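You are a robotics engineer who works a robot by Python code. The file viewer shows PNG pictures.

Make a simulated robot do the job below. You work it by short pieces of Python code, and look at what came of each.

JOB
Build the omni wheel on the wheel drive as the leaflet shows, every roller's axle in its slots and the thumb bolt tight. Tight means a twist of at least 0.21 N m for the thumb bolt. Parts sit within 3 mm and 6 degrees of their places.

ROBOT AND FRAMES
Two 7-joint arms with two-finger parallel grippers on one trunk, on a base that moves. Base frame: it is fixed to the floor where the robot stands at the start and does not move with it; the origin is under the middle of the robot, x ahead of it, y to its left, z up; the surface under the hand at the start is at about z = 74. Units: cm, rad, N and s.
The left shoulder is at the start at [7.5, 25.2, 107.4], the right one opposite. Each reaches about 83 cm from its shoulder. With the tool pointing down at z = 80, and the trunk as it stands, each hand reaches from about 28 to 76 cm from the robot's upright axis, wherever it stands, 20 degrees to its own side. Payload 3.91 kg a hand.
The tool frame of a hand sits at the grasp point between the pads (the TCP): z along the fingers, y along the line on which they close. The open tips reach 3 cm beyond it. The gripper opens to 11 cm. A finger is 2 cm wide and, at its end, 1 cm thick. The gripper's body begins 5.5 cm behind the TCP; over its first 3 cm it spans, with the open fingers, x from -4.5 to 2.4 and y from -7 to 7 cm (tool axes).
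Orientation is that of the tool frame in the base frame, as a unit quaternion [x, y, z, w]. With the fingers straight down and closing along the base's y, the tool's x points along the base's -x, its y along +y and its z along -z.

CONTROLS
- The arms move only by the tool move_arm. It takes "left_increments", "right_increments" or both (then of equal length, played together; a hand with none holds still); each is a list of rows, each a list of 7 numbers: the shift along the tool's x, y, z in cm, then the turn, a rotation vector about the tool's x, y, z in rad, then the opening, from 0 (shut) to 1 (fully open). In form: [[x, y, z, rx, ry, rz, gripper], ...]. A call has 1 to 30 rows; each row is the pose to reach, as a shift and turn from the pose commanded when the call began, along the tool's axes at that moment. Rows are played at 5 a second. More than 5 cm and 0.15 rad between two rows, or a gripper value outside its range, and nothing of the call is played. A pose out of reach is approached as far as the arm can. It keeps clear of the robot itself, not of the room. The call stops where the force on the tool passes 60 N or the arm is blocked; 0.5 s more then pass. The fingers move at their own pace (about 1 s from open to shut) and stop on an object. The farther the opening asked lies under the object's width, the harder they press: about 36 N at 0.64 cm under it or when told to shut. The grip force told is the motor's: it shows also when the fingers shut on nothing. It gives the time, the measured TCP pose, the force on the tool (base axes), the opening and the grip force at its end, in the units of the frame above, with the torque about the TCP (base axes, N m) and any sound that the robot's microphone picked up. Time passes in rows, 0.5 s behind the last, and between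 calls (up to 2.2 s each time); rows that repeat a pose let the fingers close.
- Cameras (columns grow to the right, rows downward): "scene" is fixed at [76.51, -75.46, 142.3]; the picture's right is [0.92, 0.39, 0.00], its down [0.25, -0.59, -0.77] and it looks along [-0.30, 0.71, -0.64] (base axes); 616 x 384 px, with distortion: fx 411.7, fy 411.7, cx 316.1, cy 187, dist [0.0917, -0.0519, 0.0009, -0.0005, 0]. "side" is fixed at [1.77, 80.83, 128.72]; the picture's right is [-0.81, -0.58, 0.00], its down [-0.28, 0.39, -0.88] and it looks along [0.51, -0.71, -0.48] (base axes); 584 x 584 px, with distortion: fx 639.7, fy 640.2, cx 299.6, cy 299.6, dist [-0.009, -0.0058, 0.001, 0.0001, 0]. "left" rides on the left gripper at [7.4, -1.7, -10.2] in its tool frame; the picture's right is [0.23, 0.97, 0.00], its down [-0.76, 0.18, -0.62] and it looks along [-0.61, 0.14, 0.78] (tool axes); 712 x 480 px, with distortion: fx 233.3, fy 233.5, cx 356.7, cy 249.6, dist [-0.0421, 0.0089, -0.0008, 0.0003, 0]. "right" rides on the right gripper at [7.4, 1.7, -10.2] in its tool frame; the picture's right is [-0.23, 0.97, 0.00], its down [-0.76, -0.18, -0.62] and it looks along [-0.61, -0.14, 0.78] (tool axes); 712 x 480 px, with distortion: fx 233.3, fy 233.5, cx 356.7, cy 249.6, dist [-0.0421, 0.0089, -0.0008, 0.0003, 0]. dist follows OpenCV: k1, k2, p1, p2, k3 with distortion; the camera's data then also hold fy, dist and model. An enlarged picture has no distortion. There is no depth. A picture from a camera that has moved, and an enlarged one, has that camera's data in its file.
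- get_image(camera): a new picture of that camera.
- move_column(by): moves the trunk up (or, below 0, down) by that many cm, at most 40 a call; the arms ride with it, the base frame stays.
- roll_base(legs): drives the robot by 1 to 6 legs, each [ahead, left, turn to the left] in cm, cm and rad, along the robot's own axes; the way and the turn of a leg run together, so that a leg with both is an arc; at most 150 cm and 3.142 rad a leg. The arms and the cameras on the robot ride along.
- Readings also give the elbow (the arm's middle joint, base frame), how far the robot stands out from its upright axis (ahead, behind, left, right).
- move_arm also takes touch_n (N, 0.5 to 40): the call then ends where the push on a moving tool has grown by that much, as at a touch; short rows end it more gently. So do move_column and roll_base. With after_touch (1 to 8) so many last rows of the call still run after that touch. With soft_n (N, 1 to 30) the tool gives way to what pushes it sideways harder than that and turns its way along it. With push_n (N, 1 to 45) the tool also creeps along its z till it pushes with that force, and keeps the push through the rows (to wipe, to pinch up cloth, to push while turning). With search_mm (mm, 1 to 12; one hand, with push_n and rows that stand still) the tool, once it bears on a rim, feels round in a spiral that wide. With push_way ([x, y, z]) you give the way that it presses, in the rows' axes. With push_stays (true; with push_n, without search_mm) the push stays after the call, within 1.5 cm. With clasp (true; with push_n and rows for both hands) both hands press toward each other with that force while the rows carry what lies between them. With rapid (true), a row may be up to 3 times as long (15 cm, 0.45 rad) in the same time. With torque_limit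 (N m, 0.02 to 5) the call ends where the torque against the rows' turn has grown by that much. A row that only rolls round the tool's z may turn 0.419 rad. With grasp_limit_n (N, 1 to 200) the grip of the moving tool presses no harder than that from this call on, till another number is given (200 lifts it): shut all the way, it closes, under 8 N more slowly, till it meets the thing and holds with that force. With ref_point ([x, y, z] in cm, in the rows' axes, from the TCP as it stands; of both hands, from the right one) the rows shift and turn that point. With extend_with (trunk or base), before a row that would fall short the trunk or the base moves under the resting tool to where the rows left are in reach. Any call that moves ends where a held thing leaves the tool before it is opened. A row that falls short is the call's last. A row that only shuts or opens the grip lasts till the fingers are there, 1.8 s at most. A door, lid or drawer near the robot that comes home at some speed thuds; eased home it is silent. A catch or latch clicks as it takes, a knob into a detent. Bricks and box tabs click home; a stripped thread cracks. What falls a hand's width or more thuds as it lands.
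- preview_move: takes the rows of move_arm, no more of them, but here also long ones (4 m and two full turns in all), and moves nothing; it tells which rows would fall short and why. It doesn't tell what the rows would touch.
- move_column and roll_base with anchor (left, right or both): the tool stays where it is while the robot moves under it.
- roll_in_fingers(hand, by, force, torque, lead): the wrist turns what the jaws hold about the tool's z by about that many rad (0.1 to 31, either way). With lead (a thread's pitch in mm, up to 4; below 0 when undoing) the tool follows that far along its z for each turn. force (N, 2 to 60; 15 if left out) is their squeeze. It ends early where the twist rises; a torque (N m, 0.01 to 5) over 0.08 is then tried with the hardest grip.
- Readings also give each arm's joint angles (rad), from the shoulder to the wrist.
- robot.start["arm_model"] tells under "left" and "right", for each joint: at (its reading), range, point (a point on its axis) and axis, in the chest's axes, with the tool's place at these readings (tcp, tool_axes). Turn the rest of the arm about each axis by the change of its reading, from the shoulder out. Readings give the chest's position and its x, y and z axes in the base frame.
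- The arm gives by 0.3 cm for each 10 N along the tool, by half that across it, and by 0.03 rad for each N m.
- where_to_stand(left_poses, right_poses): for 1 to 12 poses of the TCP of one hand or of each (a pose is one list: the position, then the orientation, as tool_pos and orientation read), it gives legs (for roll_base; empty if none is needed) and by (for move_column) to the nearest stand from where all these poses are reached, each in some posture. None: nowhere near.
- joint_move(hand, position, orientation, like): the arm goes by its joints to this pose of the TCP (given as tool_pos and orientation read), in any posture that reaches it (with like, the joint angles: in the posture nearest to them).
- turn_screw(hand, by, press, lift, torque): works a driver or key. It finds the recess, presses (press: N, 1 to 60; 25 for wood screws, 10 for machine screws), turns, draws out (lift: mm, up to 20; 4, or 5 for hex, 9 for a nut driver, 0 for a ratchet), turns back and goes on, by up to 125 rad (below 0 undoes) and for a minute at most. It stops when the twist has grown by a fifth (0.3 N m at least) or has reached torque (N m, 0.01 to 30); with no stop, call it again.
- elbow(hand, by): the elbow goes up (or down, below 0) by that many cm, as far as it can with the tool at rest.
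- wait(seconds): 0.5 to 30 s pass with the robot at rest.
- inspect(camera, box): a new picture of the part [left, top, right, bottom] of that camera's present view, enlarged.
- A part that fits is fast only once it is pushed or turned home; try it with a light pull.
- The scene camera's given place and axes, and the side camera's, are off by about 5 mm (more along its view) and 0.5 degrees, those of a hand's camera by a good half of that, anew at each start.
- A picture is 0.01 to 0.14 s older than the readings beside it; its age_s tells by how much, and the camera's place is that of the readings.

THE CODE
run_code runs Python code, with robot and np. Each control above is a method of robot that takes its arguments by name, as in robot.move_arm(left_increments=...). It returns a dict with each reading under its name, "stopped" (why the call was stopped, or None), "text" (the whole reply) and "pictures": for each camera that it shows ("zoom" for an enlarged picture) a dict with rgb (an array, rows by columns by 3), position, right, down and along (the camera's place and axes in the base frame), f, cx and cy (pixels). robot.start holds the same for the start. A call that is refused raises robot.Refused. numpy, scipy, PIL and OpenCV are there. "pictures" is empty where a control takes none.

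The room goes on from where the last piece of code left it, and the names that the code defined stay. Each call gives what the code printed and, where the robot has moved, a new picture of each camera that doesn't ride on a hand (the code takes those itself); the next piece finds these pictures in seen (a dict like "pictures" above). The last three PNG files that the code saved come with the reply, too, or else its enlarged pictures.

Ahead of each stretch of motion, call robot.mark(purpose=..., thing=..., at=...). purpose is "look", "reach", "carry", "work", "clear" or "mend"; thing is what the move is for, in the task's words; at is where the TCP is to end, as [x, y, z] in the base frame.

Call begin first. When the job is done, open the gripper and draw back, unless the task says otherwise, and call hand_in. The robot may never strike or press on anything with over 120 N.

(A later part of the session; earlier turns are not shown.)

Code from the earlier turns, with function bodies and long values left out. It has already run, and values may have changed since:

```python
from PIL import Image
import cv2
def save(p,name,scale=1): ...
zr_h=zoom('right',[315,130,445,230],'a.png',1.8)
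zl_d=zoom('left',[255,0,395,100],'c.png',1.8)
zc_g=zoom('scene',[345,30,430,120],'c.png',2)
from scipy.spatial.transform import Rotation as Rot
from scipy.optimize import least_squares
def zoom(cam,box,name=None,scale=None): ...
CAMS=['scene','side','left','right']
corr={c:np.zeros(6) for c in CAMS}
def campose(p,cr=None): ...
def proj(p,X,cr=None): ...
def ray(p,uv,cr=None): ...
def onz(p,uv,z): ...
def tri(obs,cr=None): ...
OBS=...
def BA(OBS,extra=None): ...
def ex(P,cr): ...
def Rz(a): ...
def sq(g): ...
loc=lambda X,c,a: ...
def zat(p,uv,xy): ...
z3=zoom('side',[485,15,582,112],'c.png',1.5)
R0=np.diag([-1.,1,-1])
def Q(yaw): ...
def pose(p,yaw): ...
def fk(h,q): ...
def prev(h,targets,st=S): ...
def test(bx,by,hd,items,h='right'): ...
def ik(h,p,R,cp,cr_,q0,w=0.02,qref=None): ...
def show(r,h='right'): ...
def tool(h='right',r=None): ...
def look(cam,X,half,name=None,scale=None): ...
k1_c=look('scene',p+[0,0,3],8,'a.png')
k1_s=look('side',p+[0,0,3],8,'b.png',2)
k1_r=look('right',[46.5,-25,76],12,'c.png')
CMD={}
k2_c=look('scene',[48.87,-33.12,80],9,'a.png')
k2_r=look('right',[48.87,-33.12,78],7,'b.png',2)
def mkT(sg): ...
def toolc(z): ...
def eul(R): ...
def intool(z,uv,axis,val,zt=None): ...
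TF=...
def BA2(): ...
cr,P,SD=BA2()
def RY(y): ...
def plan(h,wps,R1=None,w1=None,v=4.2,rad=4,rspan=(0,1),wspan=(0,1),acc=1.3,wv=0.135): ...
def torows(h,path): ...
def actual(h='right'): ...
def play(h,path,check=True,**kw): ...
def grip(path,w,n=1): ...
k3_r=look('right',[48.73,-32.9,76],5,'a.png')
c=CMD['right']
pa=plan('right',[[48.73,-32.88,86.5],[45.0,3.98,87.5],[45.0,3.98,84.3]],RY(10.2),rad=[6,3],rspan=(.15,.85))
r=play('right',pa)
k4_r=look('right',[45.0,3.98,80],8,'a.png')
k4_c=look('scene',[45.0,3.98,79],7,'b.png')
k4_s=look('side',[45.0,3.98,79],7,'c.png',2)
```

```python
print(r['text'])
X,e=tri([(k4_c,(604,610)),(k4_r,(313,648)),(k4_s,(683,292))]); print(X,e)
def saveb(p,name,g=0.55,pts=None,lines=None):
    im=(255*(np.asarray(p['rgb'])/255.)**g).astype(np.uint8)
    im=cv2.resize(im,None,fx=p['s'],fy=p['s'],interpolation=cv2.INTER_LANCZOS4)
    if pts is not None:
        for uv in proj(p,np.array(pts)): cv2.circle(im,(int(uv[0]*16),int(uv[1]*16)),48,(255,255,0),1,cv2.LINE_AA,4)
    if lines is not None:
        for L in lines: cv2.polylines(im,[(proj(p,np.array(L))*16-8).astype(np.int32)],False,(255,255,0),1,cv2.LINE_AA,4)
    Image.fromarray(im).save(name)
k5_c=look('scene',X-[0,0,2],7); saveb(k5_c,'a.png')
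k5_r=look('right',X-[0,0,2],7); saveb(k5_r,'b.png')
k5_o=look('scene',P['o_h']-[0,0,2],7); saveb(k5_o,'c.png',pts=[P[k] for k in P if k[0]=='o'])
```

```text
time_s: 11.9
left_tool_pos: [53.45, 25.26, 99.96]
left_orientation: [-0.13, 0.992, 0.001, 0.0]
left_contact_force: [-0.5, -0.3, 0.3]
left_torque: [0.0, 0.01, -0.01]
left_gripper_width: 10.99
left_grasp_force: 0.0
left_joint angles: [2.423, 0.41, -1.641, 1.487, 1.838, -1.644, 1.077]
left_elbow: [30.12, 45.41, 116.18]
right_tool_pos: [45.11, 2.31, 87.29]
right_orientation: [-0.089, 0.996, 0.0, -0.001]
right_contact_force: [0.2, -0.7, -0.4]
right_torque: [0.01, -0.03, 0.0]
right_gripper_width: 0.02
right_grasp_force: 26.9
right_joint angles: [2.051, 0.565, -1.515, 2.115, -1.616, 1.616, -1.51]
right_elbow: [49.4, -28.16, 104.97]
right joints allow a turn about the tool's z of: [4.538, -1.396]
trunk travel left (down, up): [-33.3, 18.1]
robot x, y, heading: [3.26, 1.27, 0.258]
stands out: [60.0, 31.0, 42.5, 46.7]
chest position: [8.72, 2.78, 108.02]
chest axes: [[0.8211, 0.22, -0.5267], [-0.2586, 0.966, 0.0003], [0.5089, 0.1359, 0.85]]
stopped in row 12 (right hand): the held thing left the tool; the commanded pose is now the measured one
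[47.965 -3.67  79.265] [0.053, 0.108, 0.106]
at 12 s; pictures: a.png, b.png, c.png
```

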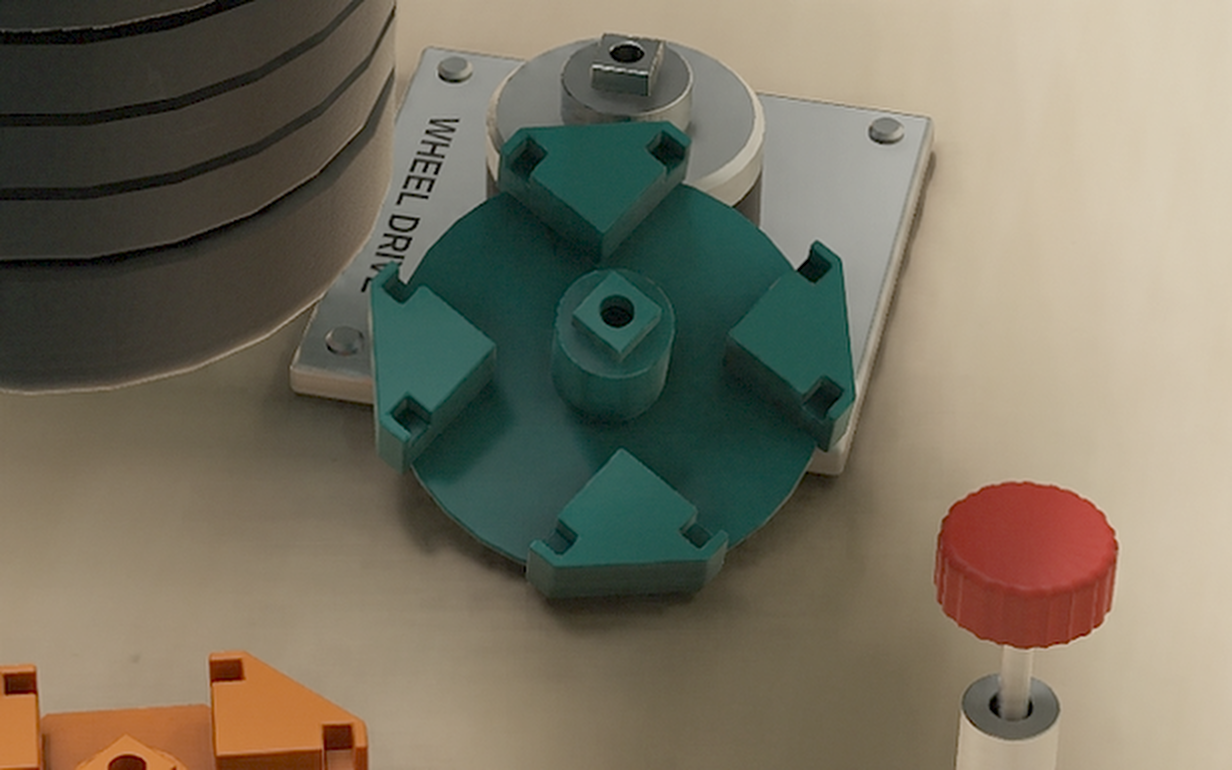

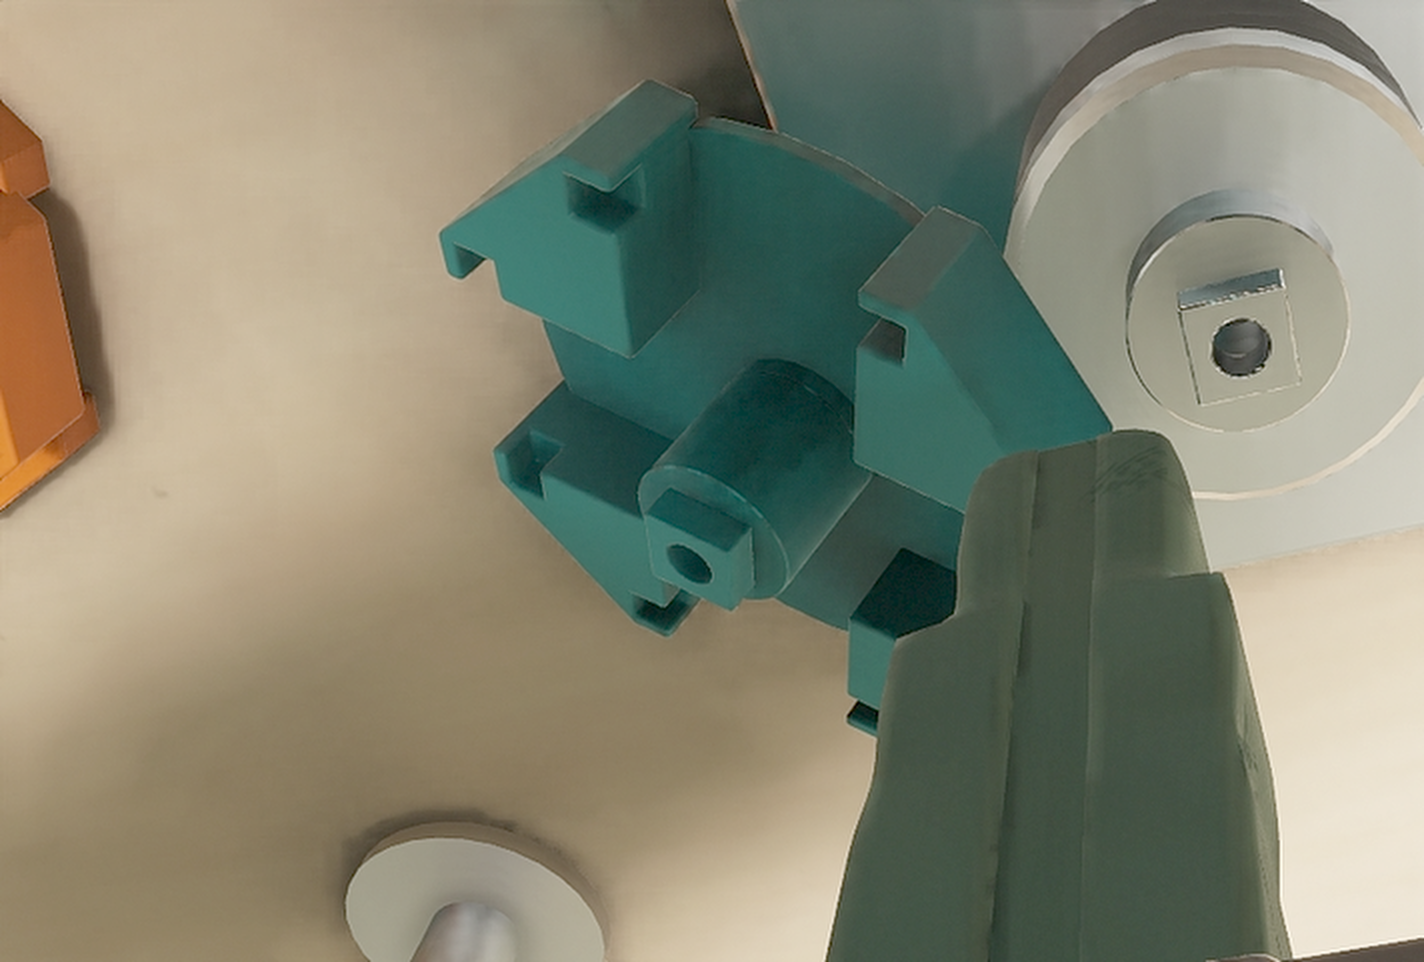

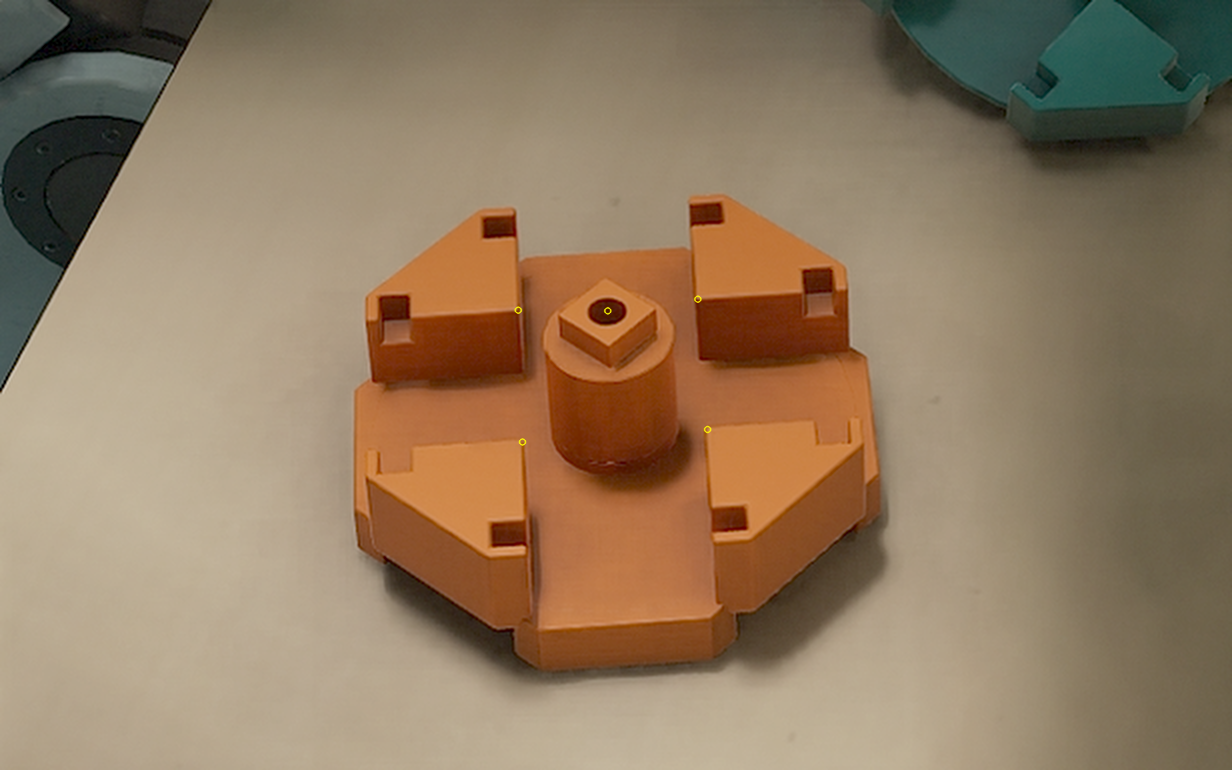

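```python
from scipy.ndimage import map_coordinates, gaussian_filter
blk=np.array([(1.71,1.71),(3.71,1.71),(3.71,2.33),(4.33,2.33),(4.33,1.71),(4.53,1.71),(4.53,2.36),(2.36,4.53),(1.71,4.53),(1.71,4.33),(2.33,4.33),(2.33,3.71),(1.71,3.71),(1.71,1.71)])
blk=np.c_[blk,np.zeros(len(blk))]
def circ(r,z,n=25): a=np.linspace(0,2*np.pi,n); return np.c_[r*np.cos(a),r*np.sin(a),np.full(n,z)]
def sqr(h,z): return np.array([(h,h,z),(-h,h,z),(-h,-h,z),(h,-h,z),(h,h,z)])
HUB=[blk@Rz(k*np.pi/2).T for k in range(4)]
TEAL=HUB+[sqr(.635,1.51),circ(.36,1.51)]
ORANGE=HUB+[sqr(.635,1.51)@Rz(np.pi/4).T,circ(.36,1.51)]
def place(M,c,R): return [L@R.T+c for L in M]
def fitpose(obs,c0,R0_,upright=False):
    def un(x): return c0+x[:3],Rot.from_rotvec(x[3:]*([0,0,1] if upright else 1)).as_matrix()@R0_
    def f(x):
        c,R=un(x); return np.concatenate([(proj(o[0],c+R@np.array(o[2],float))-o[1])*(o[3] if len(o)>3 else 1) for o in obs]+[x*1e-3])
    s=least_squares(f,np.zeros(6)); c,R=un(s.x)
    print('res',[(proj(o[0],c+R@np.array(o[2],float))-o[1]).round(1).tolist() for o in obs]); return c,R
a=1.71
obs=[(k5_c,(616,312),(0,0,1.51)),(k5_c,(605,232),(a,a,0)),(k5_c,(495,349),(-a,a,0)),(k5_c,(621,449),(-a,-a,0)),(k5_c,(733,337),(a,-a,0)),
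(k4_s,(504,387),(a,-a,0)),(k4_s,(850,409),(-a,a,0)),(k4_s,(683,292),(0,0,1.51)),(k4_s,(560,389),(4.53,2.36,0)),(k4_s,(797,404),(2.36,4.53,0),.5),
(k5_r,(689,564),(0,0,1.51),.15),(k5_r,(632,357),(-a,a,0),.15),(k5_r,(856,463),(a,a,0),.15),(k5_r,(850,619),(a,-a,0),.15)]
ch,Rh=fitpose(obs,X-[0,0,1.5],Rot.from_rotvec([.45,.15,0]).as_matrix()@Rz(np.radians(70)))
print(ch,Rh,np.degrees(np.arccos(Rh[2,2])))
for z,n in((k5_c,'a.png'),(k4_s,'b.png'),(k5_r,'c.png')): saveb(z,n,lines=place(TEAL,ch,Rh),pts=[P[k] for k in P if k[0]=='d'])
```

```text
res [[0.7, 1.0], [-3.1, 1.3], [-0.4, -0.7], [1.7, 2.3], [-3.6, -2.6], [-1.5, 0.0], [0.2, 0.1], [0.0, -1.9], [-0.7, -0.0], [-6.7, -0.3], [5.2, -12.5], [3.3, -13.4], [3.7, -17.4], [7.4, -13.6]]
[47.591 -3.007 77.872] [[ 0.324 -0.919  0.224]
 [ 0.885  0.211 -0.416]
 [ 0.335  0.333  0.882]] 28.16910527007848
at 12 s; pictures: a.png, b.png, c.png
```

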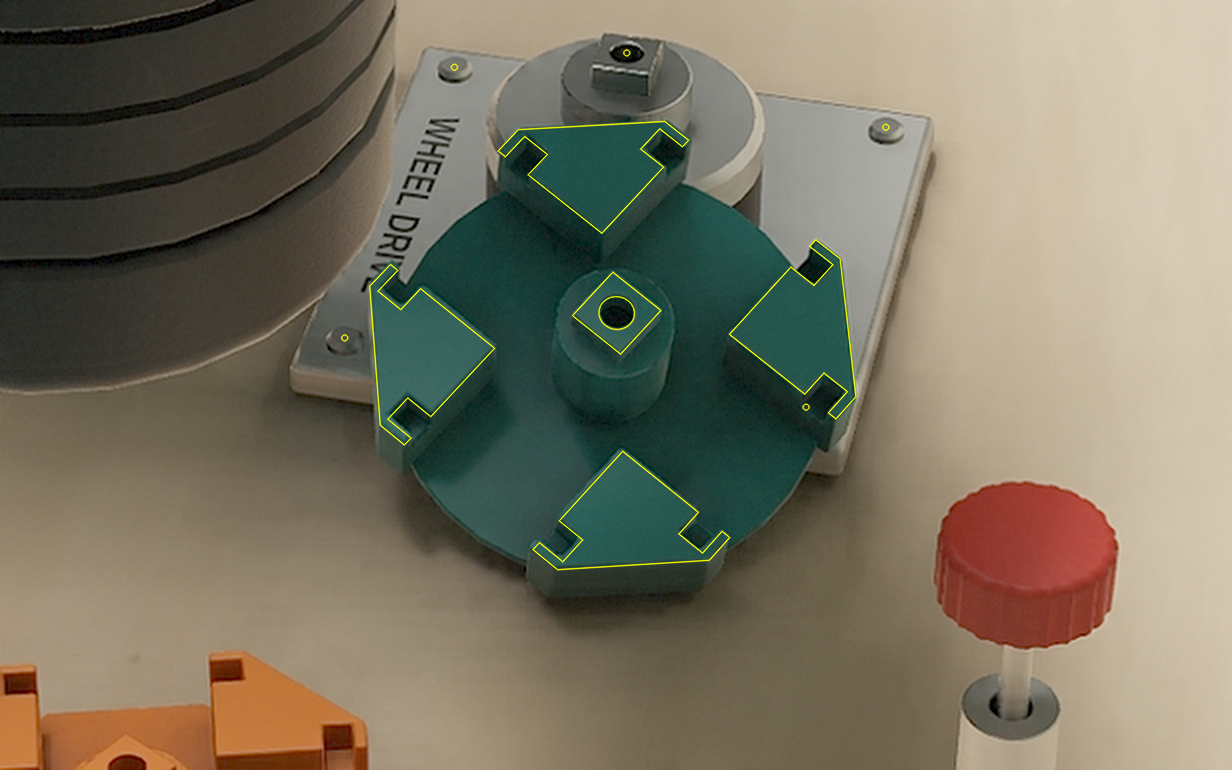

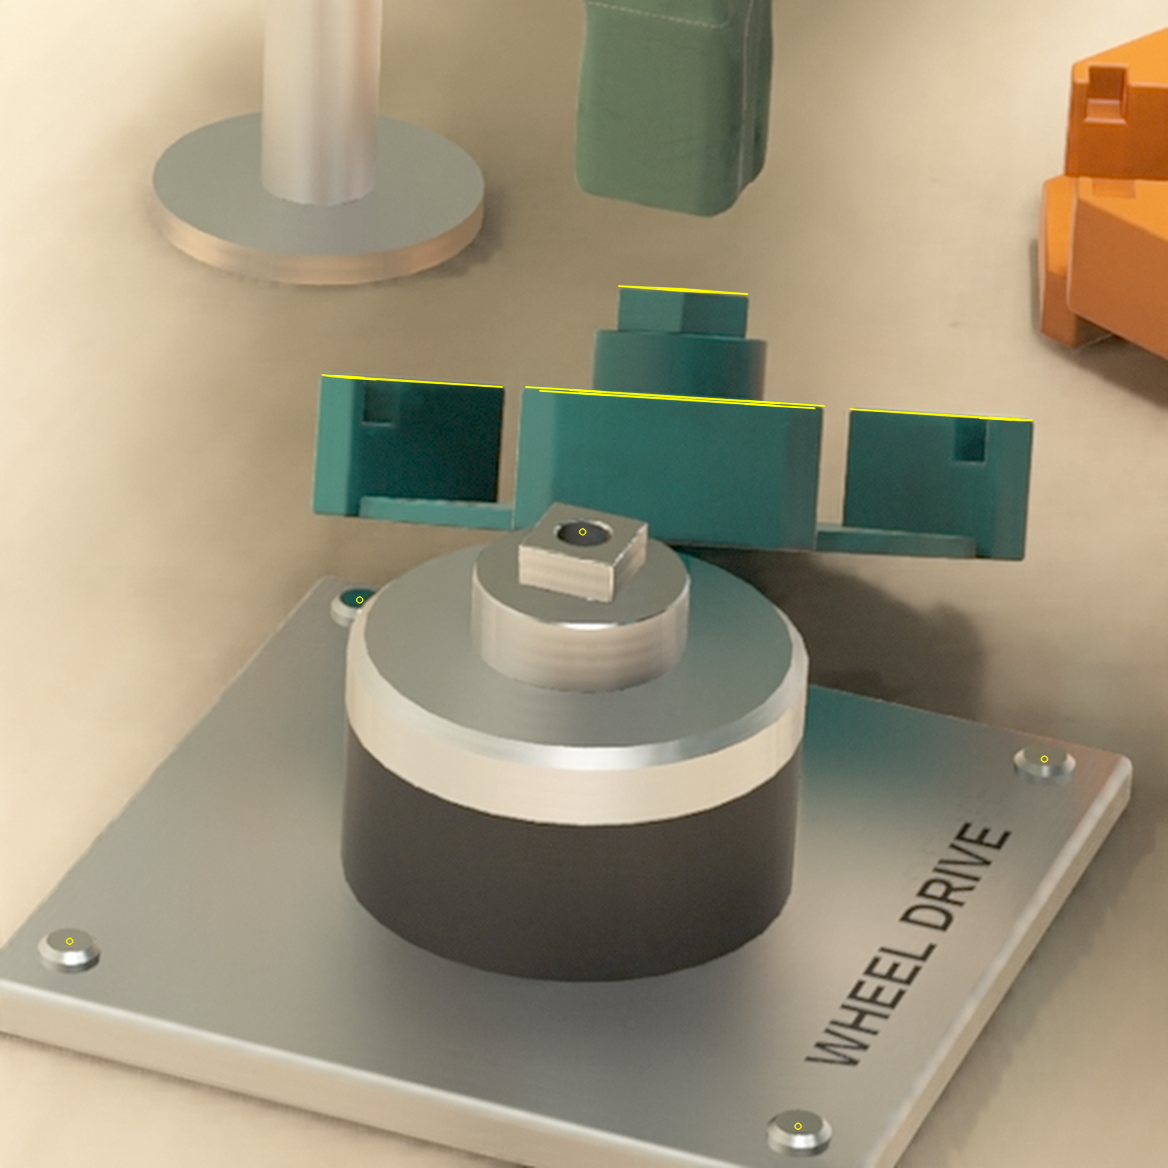

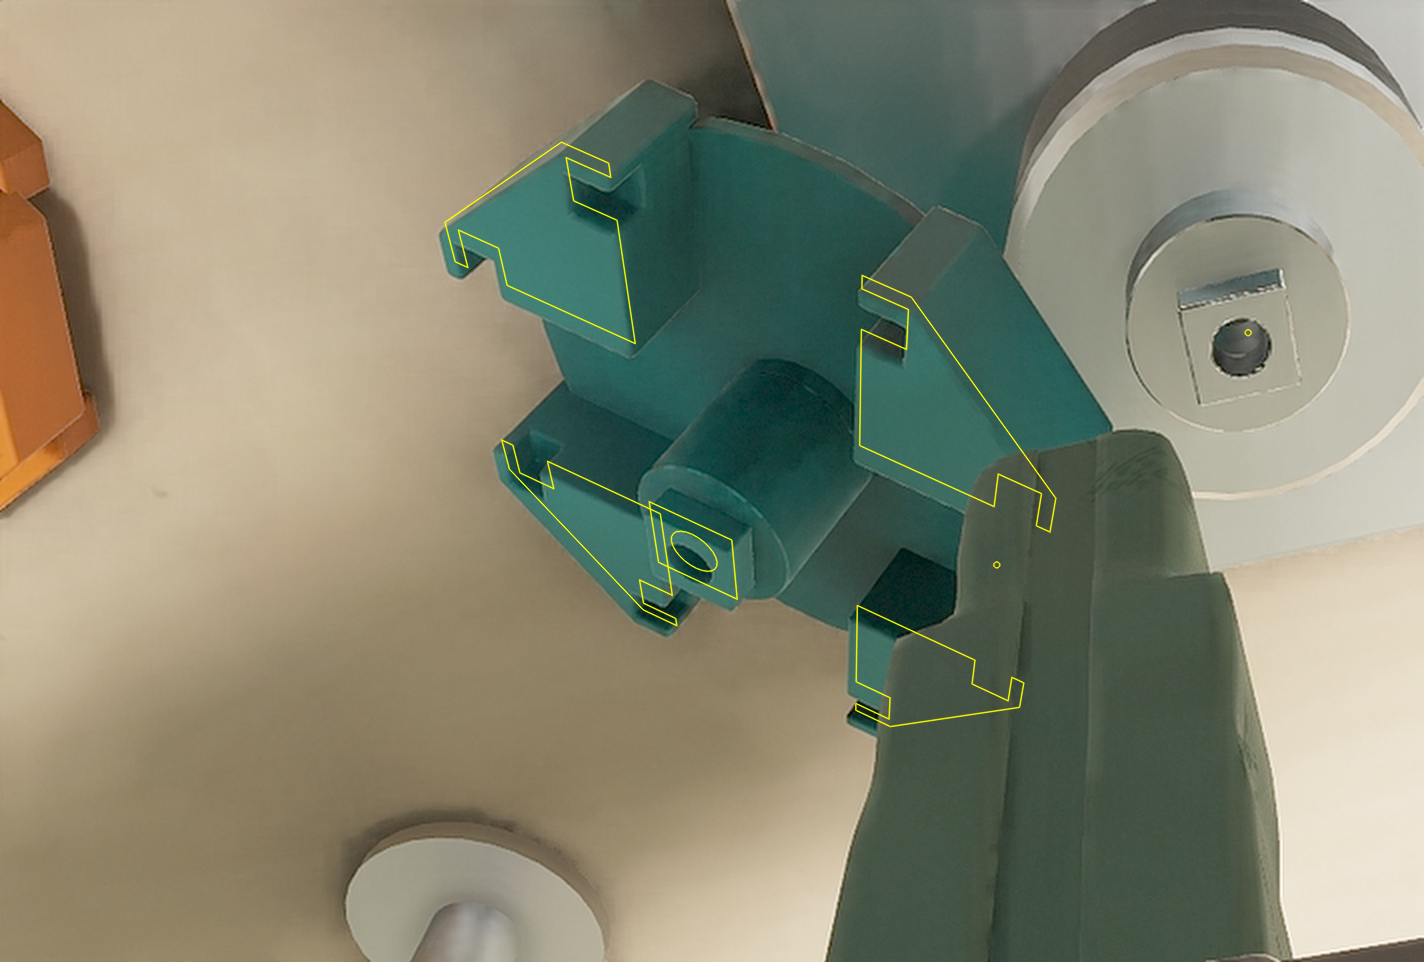

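```python
CMD['right']=[np.array([45.08,2.28,87.29]),RY(10.2),0.0]
n=Rh[:,2]; yt=(Rh[:,0]-Rh[:,1])/2**.5; Rg=np.array([np.cross(yt,-n),yt,-n]).T; pg=ch+n*1.0
robot.mark(purpose='mend',thing='teal hub',at=[float(v) for v in pg])
pa=plan('right',[pg+n*8,pg+n*3.2],Rg,11,v=3,rad=2.5,rspan=(0,.75),wspan=(0,.5),acc=1.0)
r=play('right',pa)
def fingers(p,R,w):
    L=[]
    for sg in(1,-1):
        y0,y1=sg*(w/2+.12),sg*(w/2+1.0)
        L.append(np.array([(1,y0,0),(1,y0,3),(-1,y0,3),(-1,y0,0)])@R.T+p); L.append(np.array([(1,y1,0),(1,y1,3),(-1,y1,3),(-1,y1,0)])@R.T+p)
    return L
k6_c=look('scene',ch+n*1,8); k6_s=look('side',ch+n*1,8,scale=2); k6_r=look('right',ch,7)
p,R=CMD['right'][:2]
saveb(k6_c,'a.png',lines=fingers(p,R,11)); saveb(k6_s,'b.png',lines=fingers(p,R,11)); saveb(k6_r,'c.png',lines=place(TEAL,ch,Rh)+fingers(*toolc(k6_r),11))
```

```text
t 15.1 stop None pos [48.52, -4.6, 81.51] yaw,tx,ty [-58.49  24.83  14.25] F [0.9, 0.0, -0.1] T [0.01, -0.05, 0.02] w 11.0 g 0.1
   q [1.752, 0.998, -1.405, 2.066, -1.463, 1.18, -0.827] elb [42.33, -41.4, 100.26] base [3.26, 1.28, 0.258] chest [8.71, 2.82, 108.09]
    ["right joints allow a turn about the tool's z of: [3.84, -2.094]"]
   actual [48.443 -4.819 81.456] [-58.3   24.83  14.22] err [-0.088 -0.067 -0.118] rows 14
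at 15 s; pictures: scene, side, a.png, b.png, c.png
```

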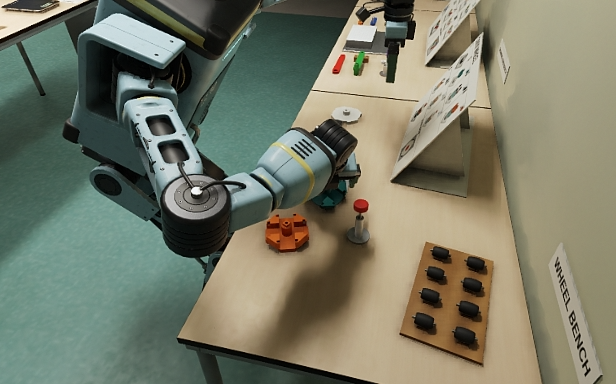

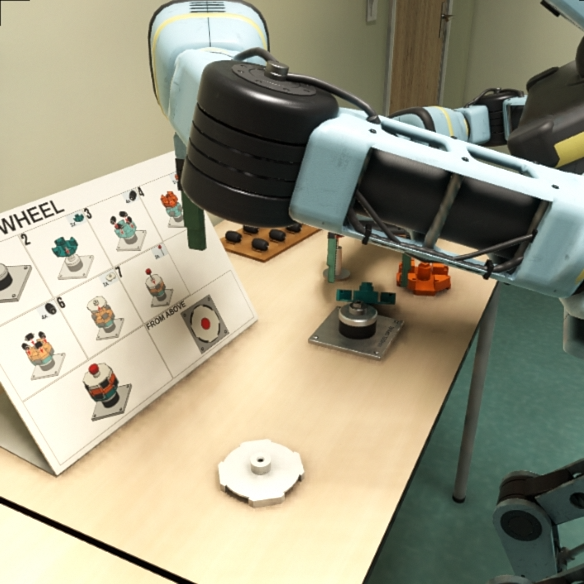

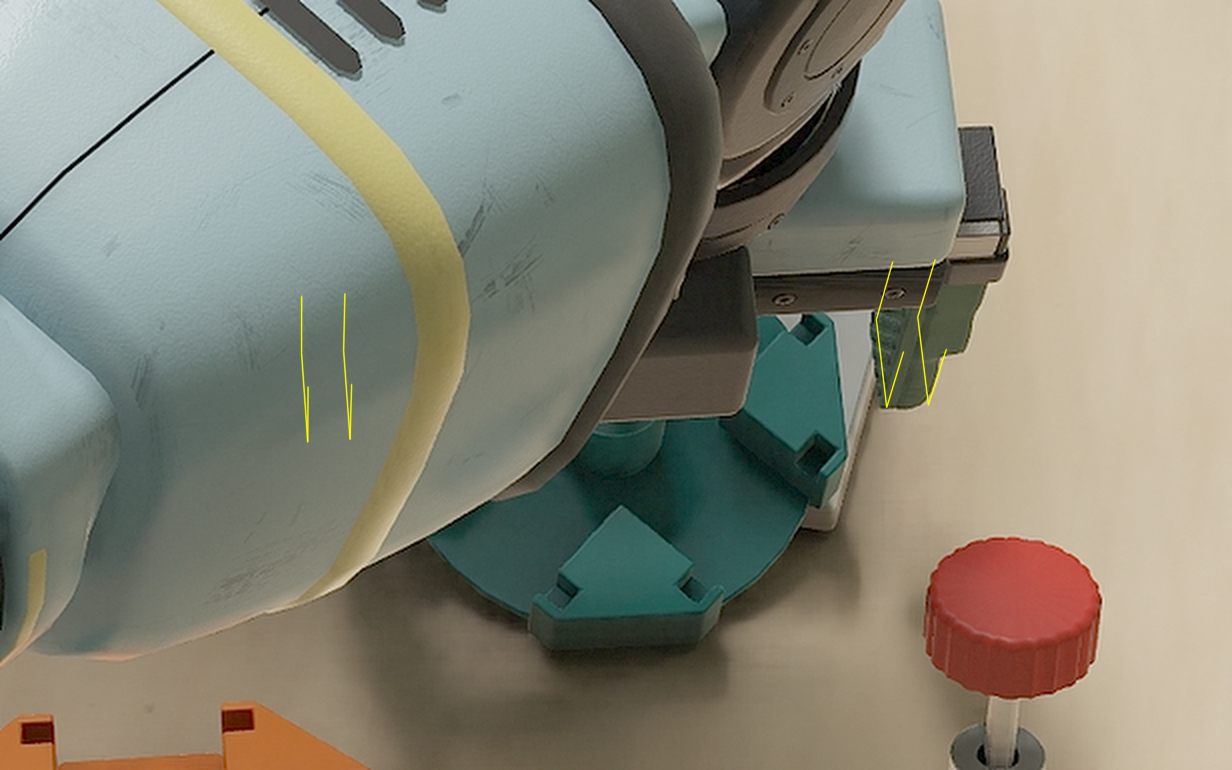

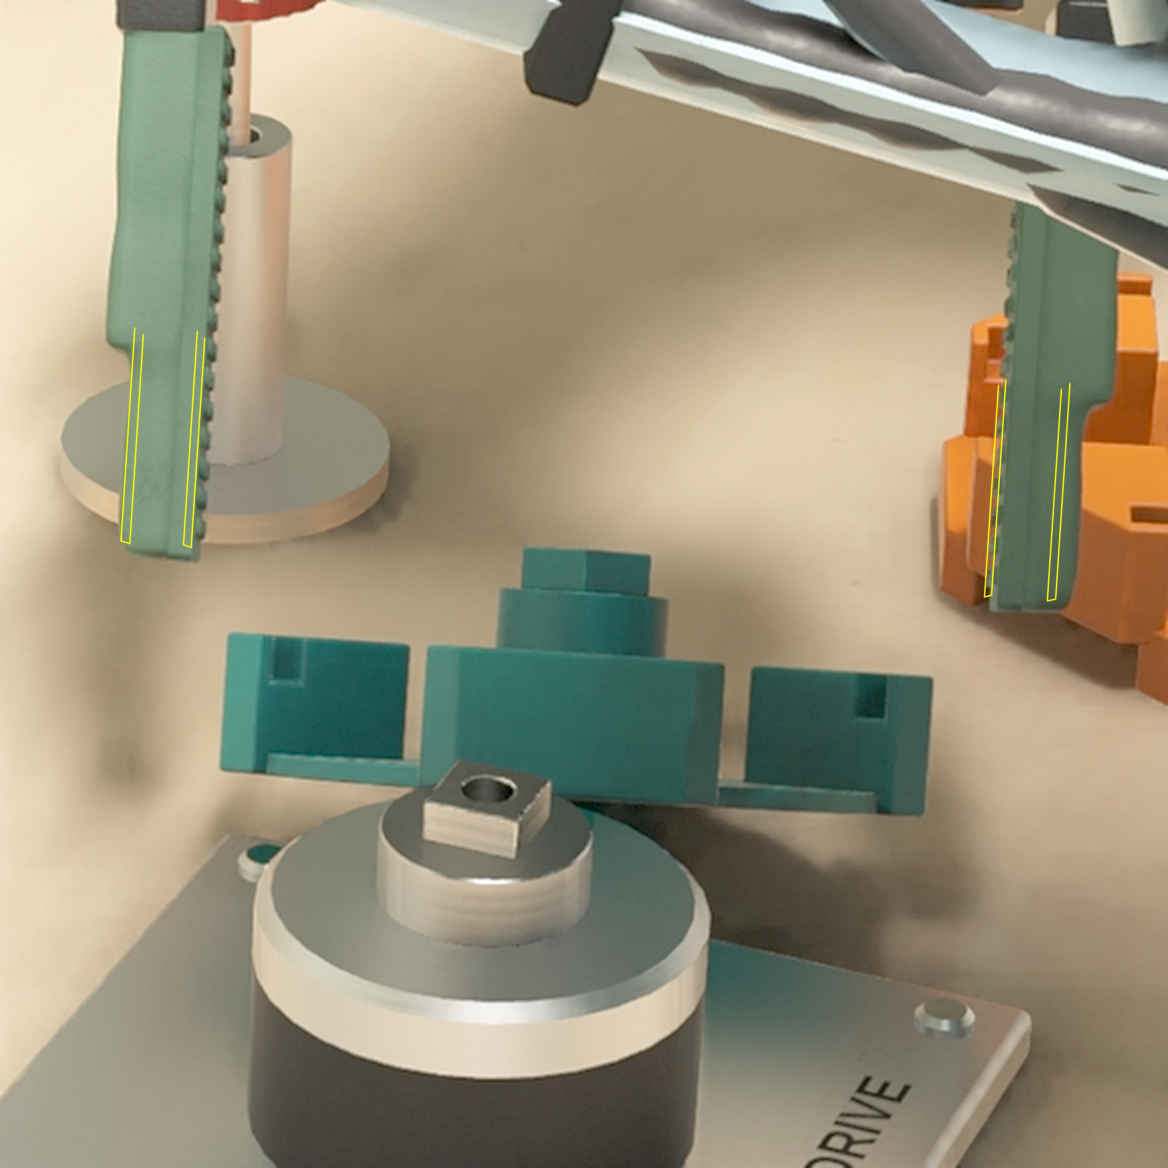

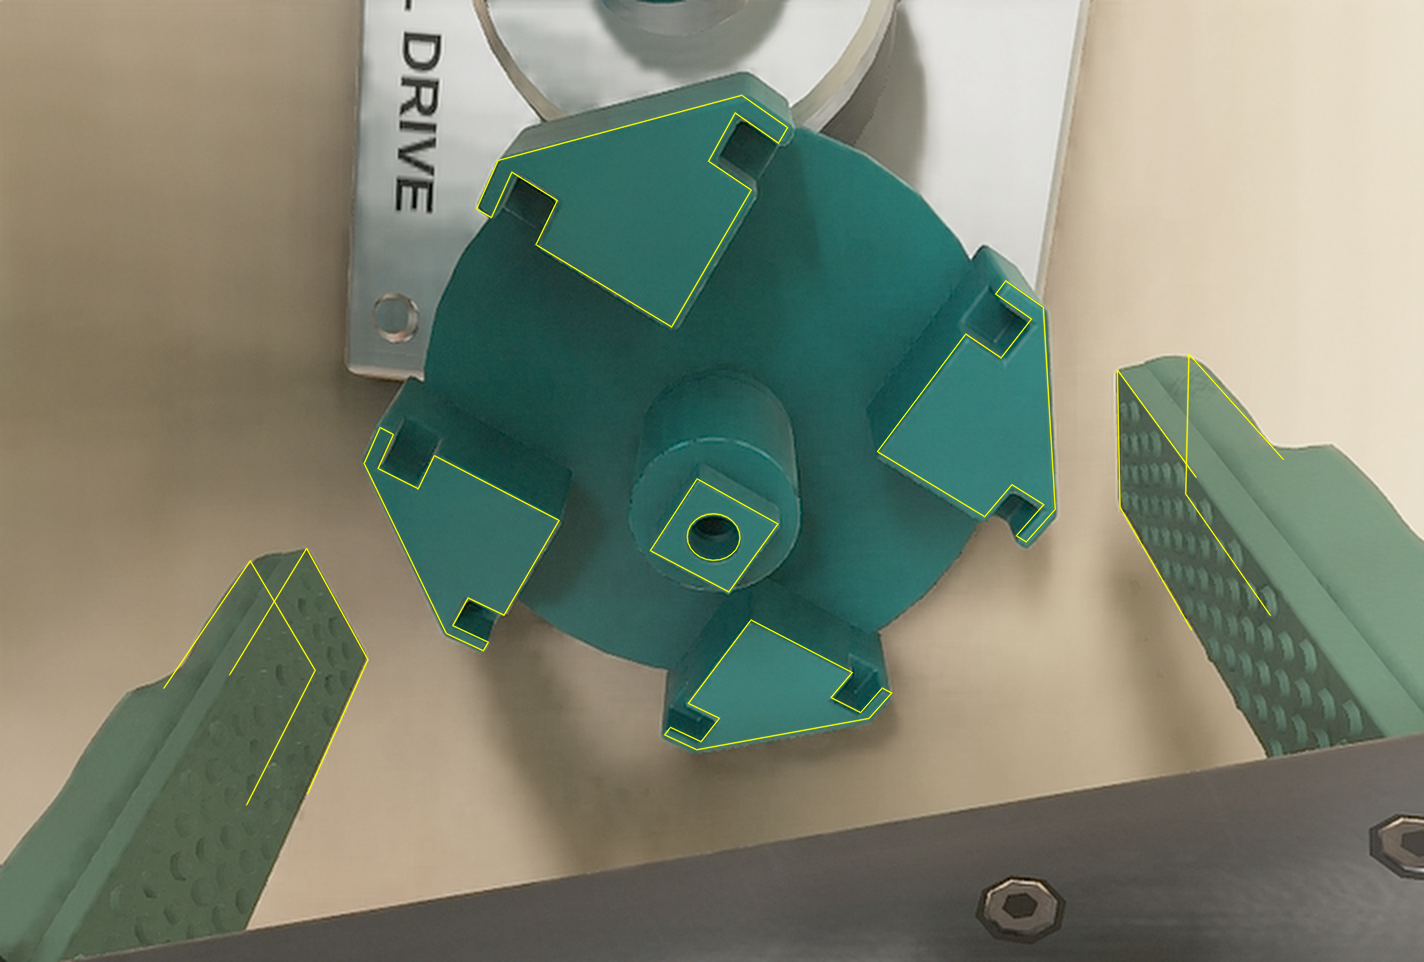

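```python
CMD['right'][0]=CMD['right'][0]+[-0.09,-0.03,-0.12]
pa=grip(plan('right',[pg],v=1.2,acc=.6),11)
r=play('right',grip(pa,0.0))
assert 9.2<r['right_gripper_width']<10
k7_r=look('right',ch,7); saveb(k7_r,'a.png',lines=place(TEAL,ch,Rh))
k7_s=look('side',ch,8,scale=2); saveb(k7_s,'b.png',lines=place(TEAL,ch,Rh))
```

```text
t 17.4 stop None pos [47.89, -3.27, 78.83] yaw,tx,ty [-58.42  24.77  14.17] F [-0.3, -1.1, -0.1] T [-0.02, 0.02, -0.01] w 9.73 g 36.3
   q [1.737, 0.956, -1.464, 2.051, -1.52, 1.121, -0.805] elb [42.83, -40.48, 99.0] base [3.26, 1.28, 0.258] chest [8.73, 2.81, 108.0]
    ["right joints allow a turn about the tool's z of: [3.84, -2.094]"]
   actual [47.972 -3.398 78.921] [-58.45  24.73  14.14] err [0.158 0.025 0.168] rows 7
at 17 s; pictures: scene, side, a.png, b.png
```

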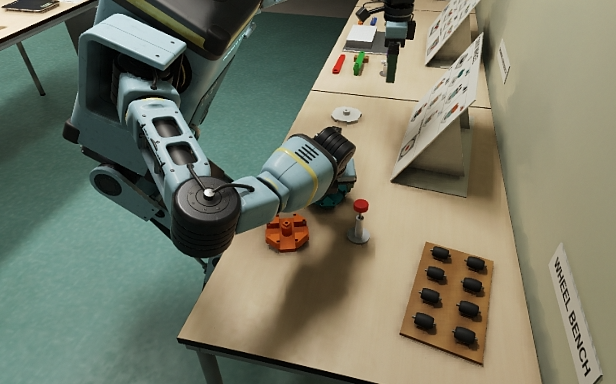

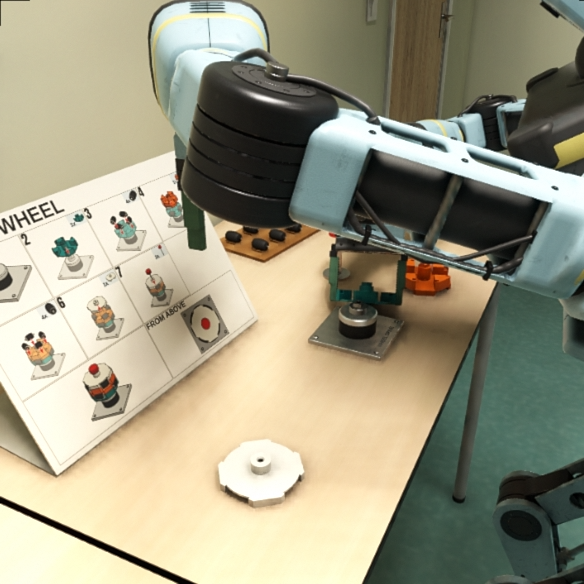

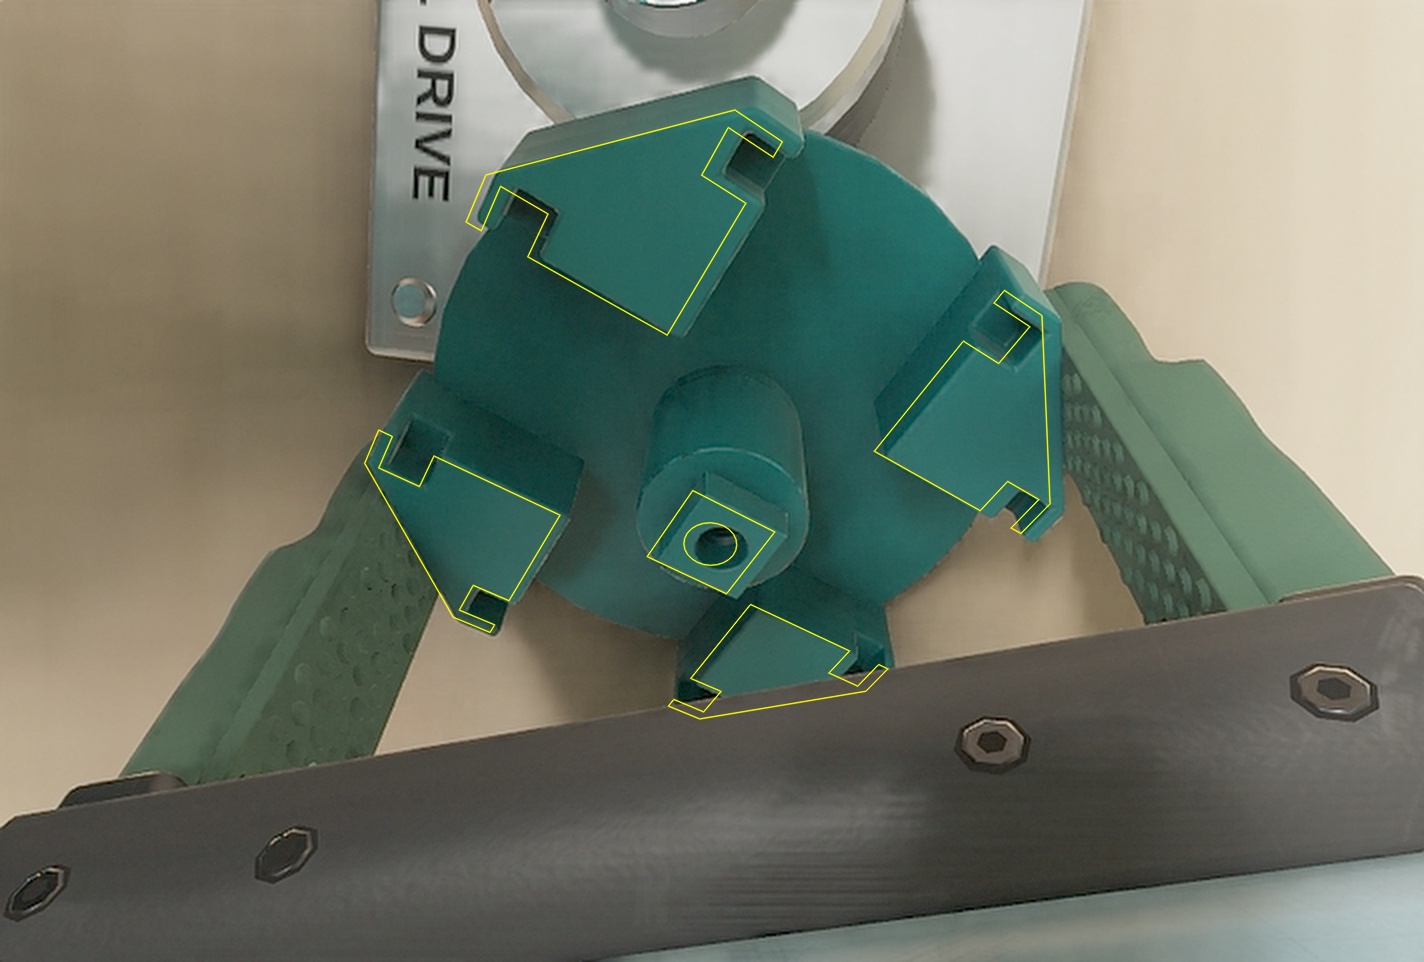

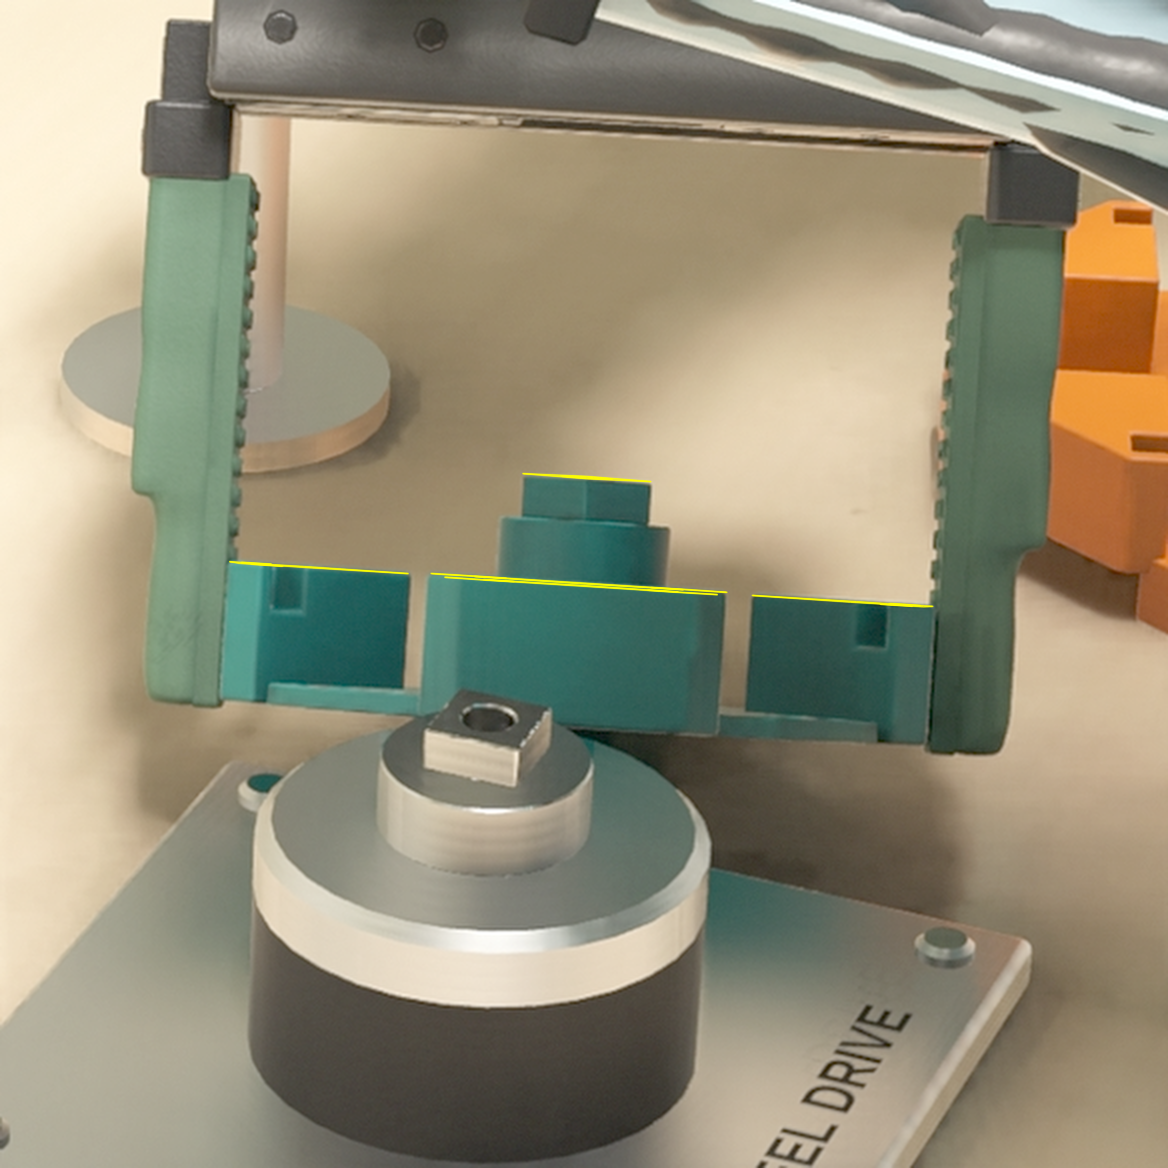

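```python
CMD['right'][0]=CMD['right'][0]+[0.03,0.02,0.06]
robot.mark(purpose='carry',thing='teal hub',at=[45.0,3.98,82.1])
pa=plan('right',[[47.9,-3.6,84.4],[45.0,3.98,84.6],[45.0,3.98,83.15]],RY(-34.8),v=2.2,rad=[3,1.5],rspan=(.08,.8),acc=.8,wv=.11)
r=play('right',pa)
k8_c=look('scene',[45,4,79.5],7); k8_s=look('side',[45,4,79.5],7,scale=2); k8_r=look('right',[45,4,81.5],8)
c0=np.array([45.0,3.98,82.1]); Rw=Rz(np.radians(10.2))
for z,nm in((k8_c,'a.png'),(k8_s,'b.png'),(k8_r,'c.png')): saveb(z,nm,lines=place(TEAL,c0,Rw),pts=[P[k] for k in P if k[0]=='d'])
```

```text
t 19.9 stop None pos [45.18, 4.02, 83.1] yaw,tx,ty [-35.02   0.     0.  ] F [-0.1, 0.2, -0.5] T [-0.01, 0.0, -0.01] w 9.73 g 36.4
   q [1.995, 0.513, -1.583, 2.063, -1.709, 1.557, -0.716] elb [49.54, -26.66, 102.62] base [3.26, 1.27, 0.258] chest [8.75, 2.81, 107.97]
    ["right joints allow a turn about the tool's z of: [3.84, -2.269]"]
   actual [44.967  3.879 83.044] [-34.97   0.06   0.11] err [-0.033 -0.101 -0.106] rows 11
at 20 s; pictures: scene, side, a.png, b.png, c.png
```

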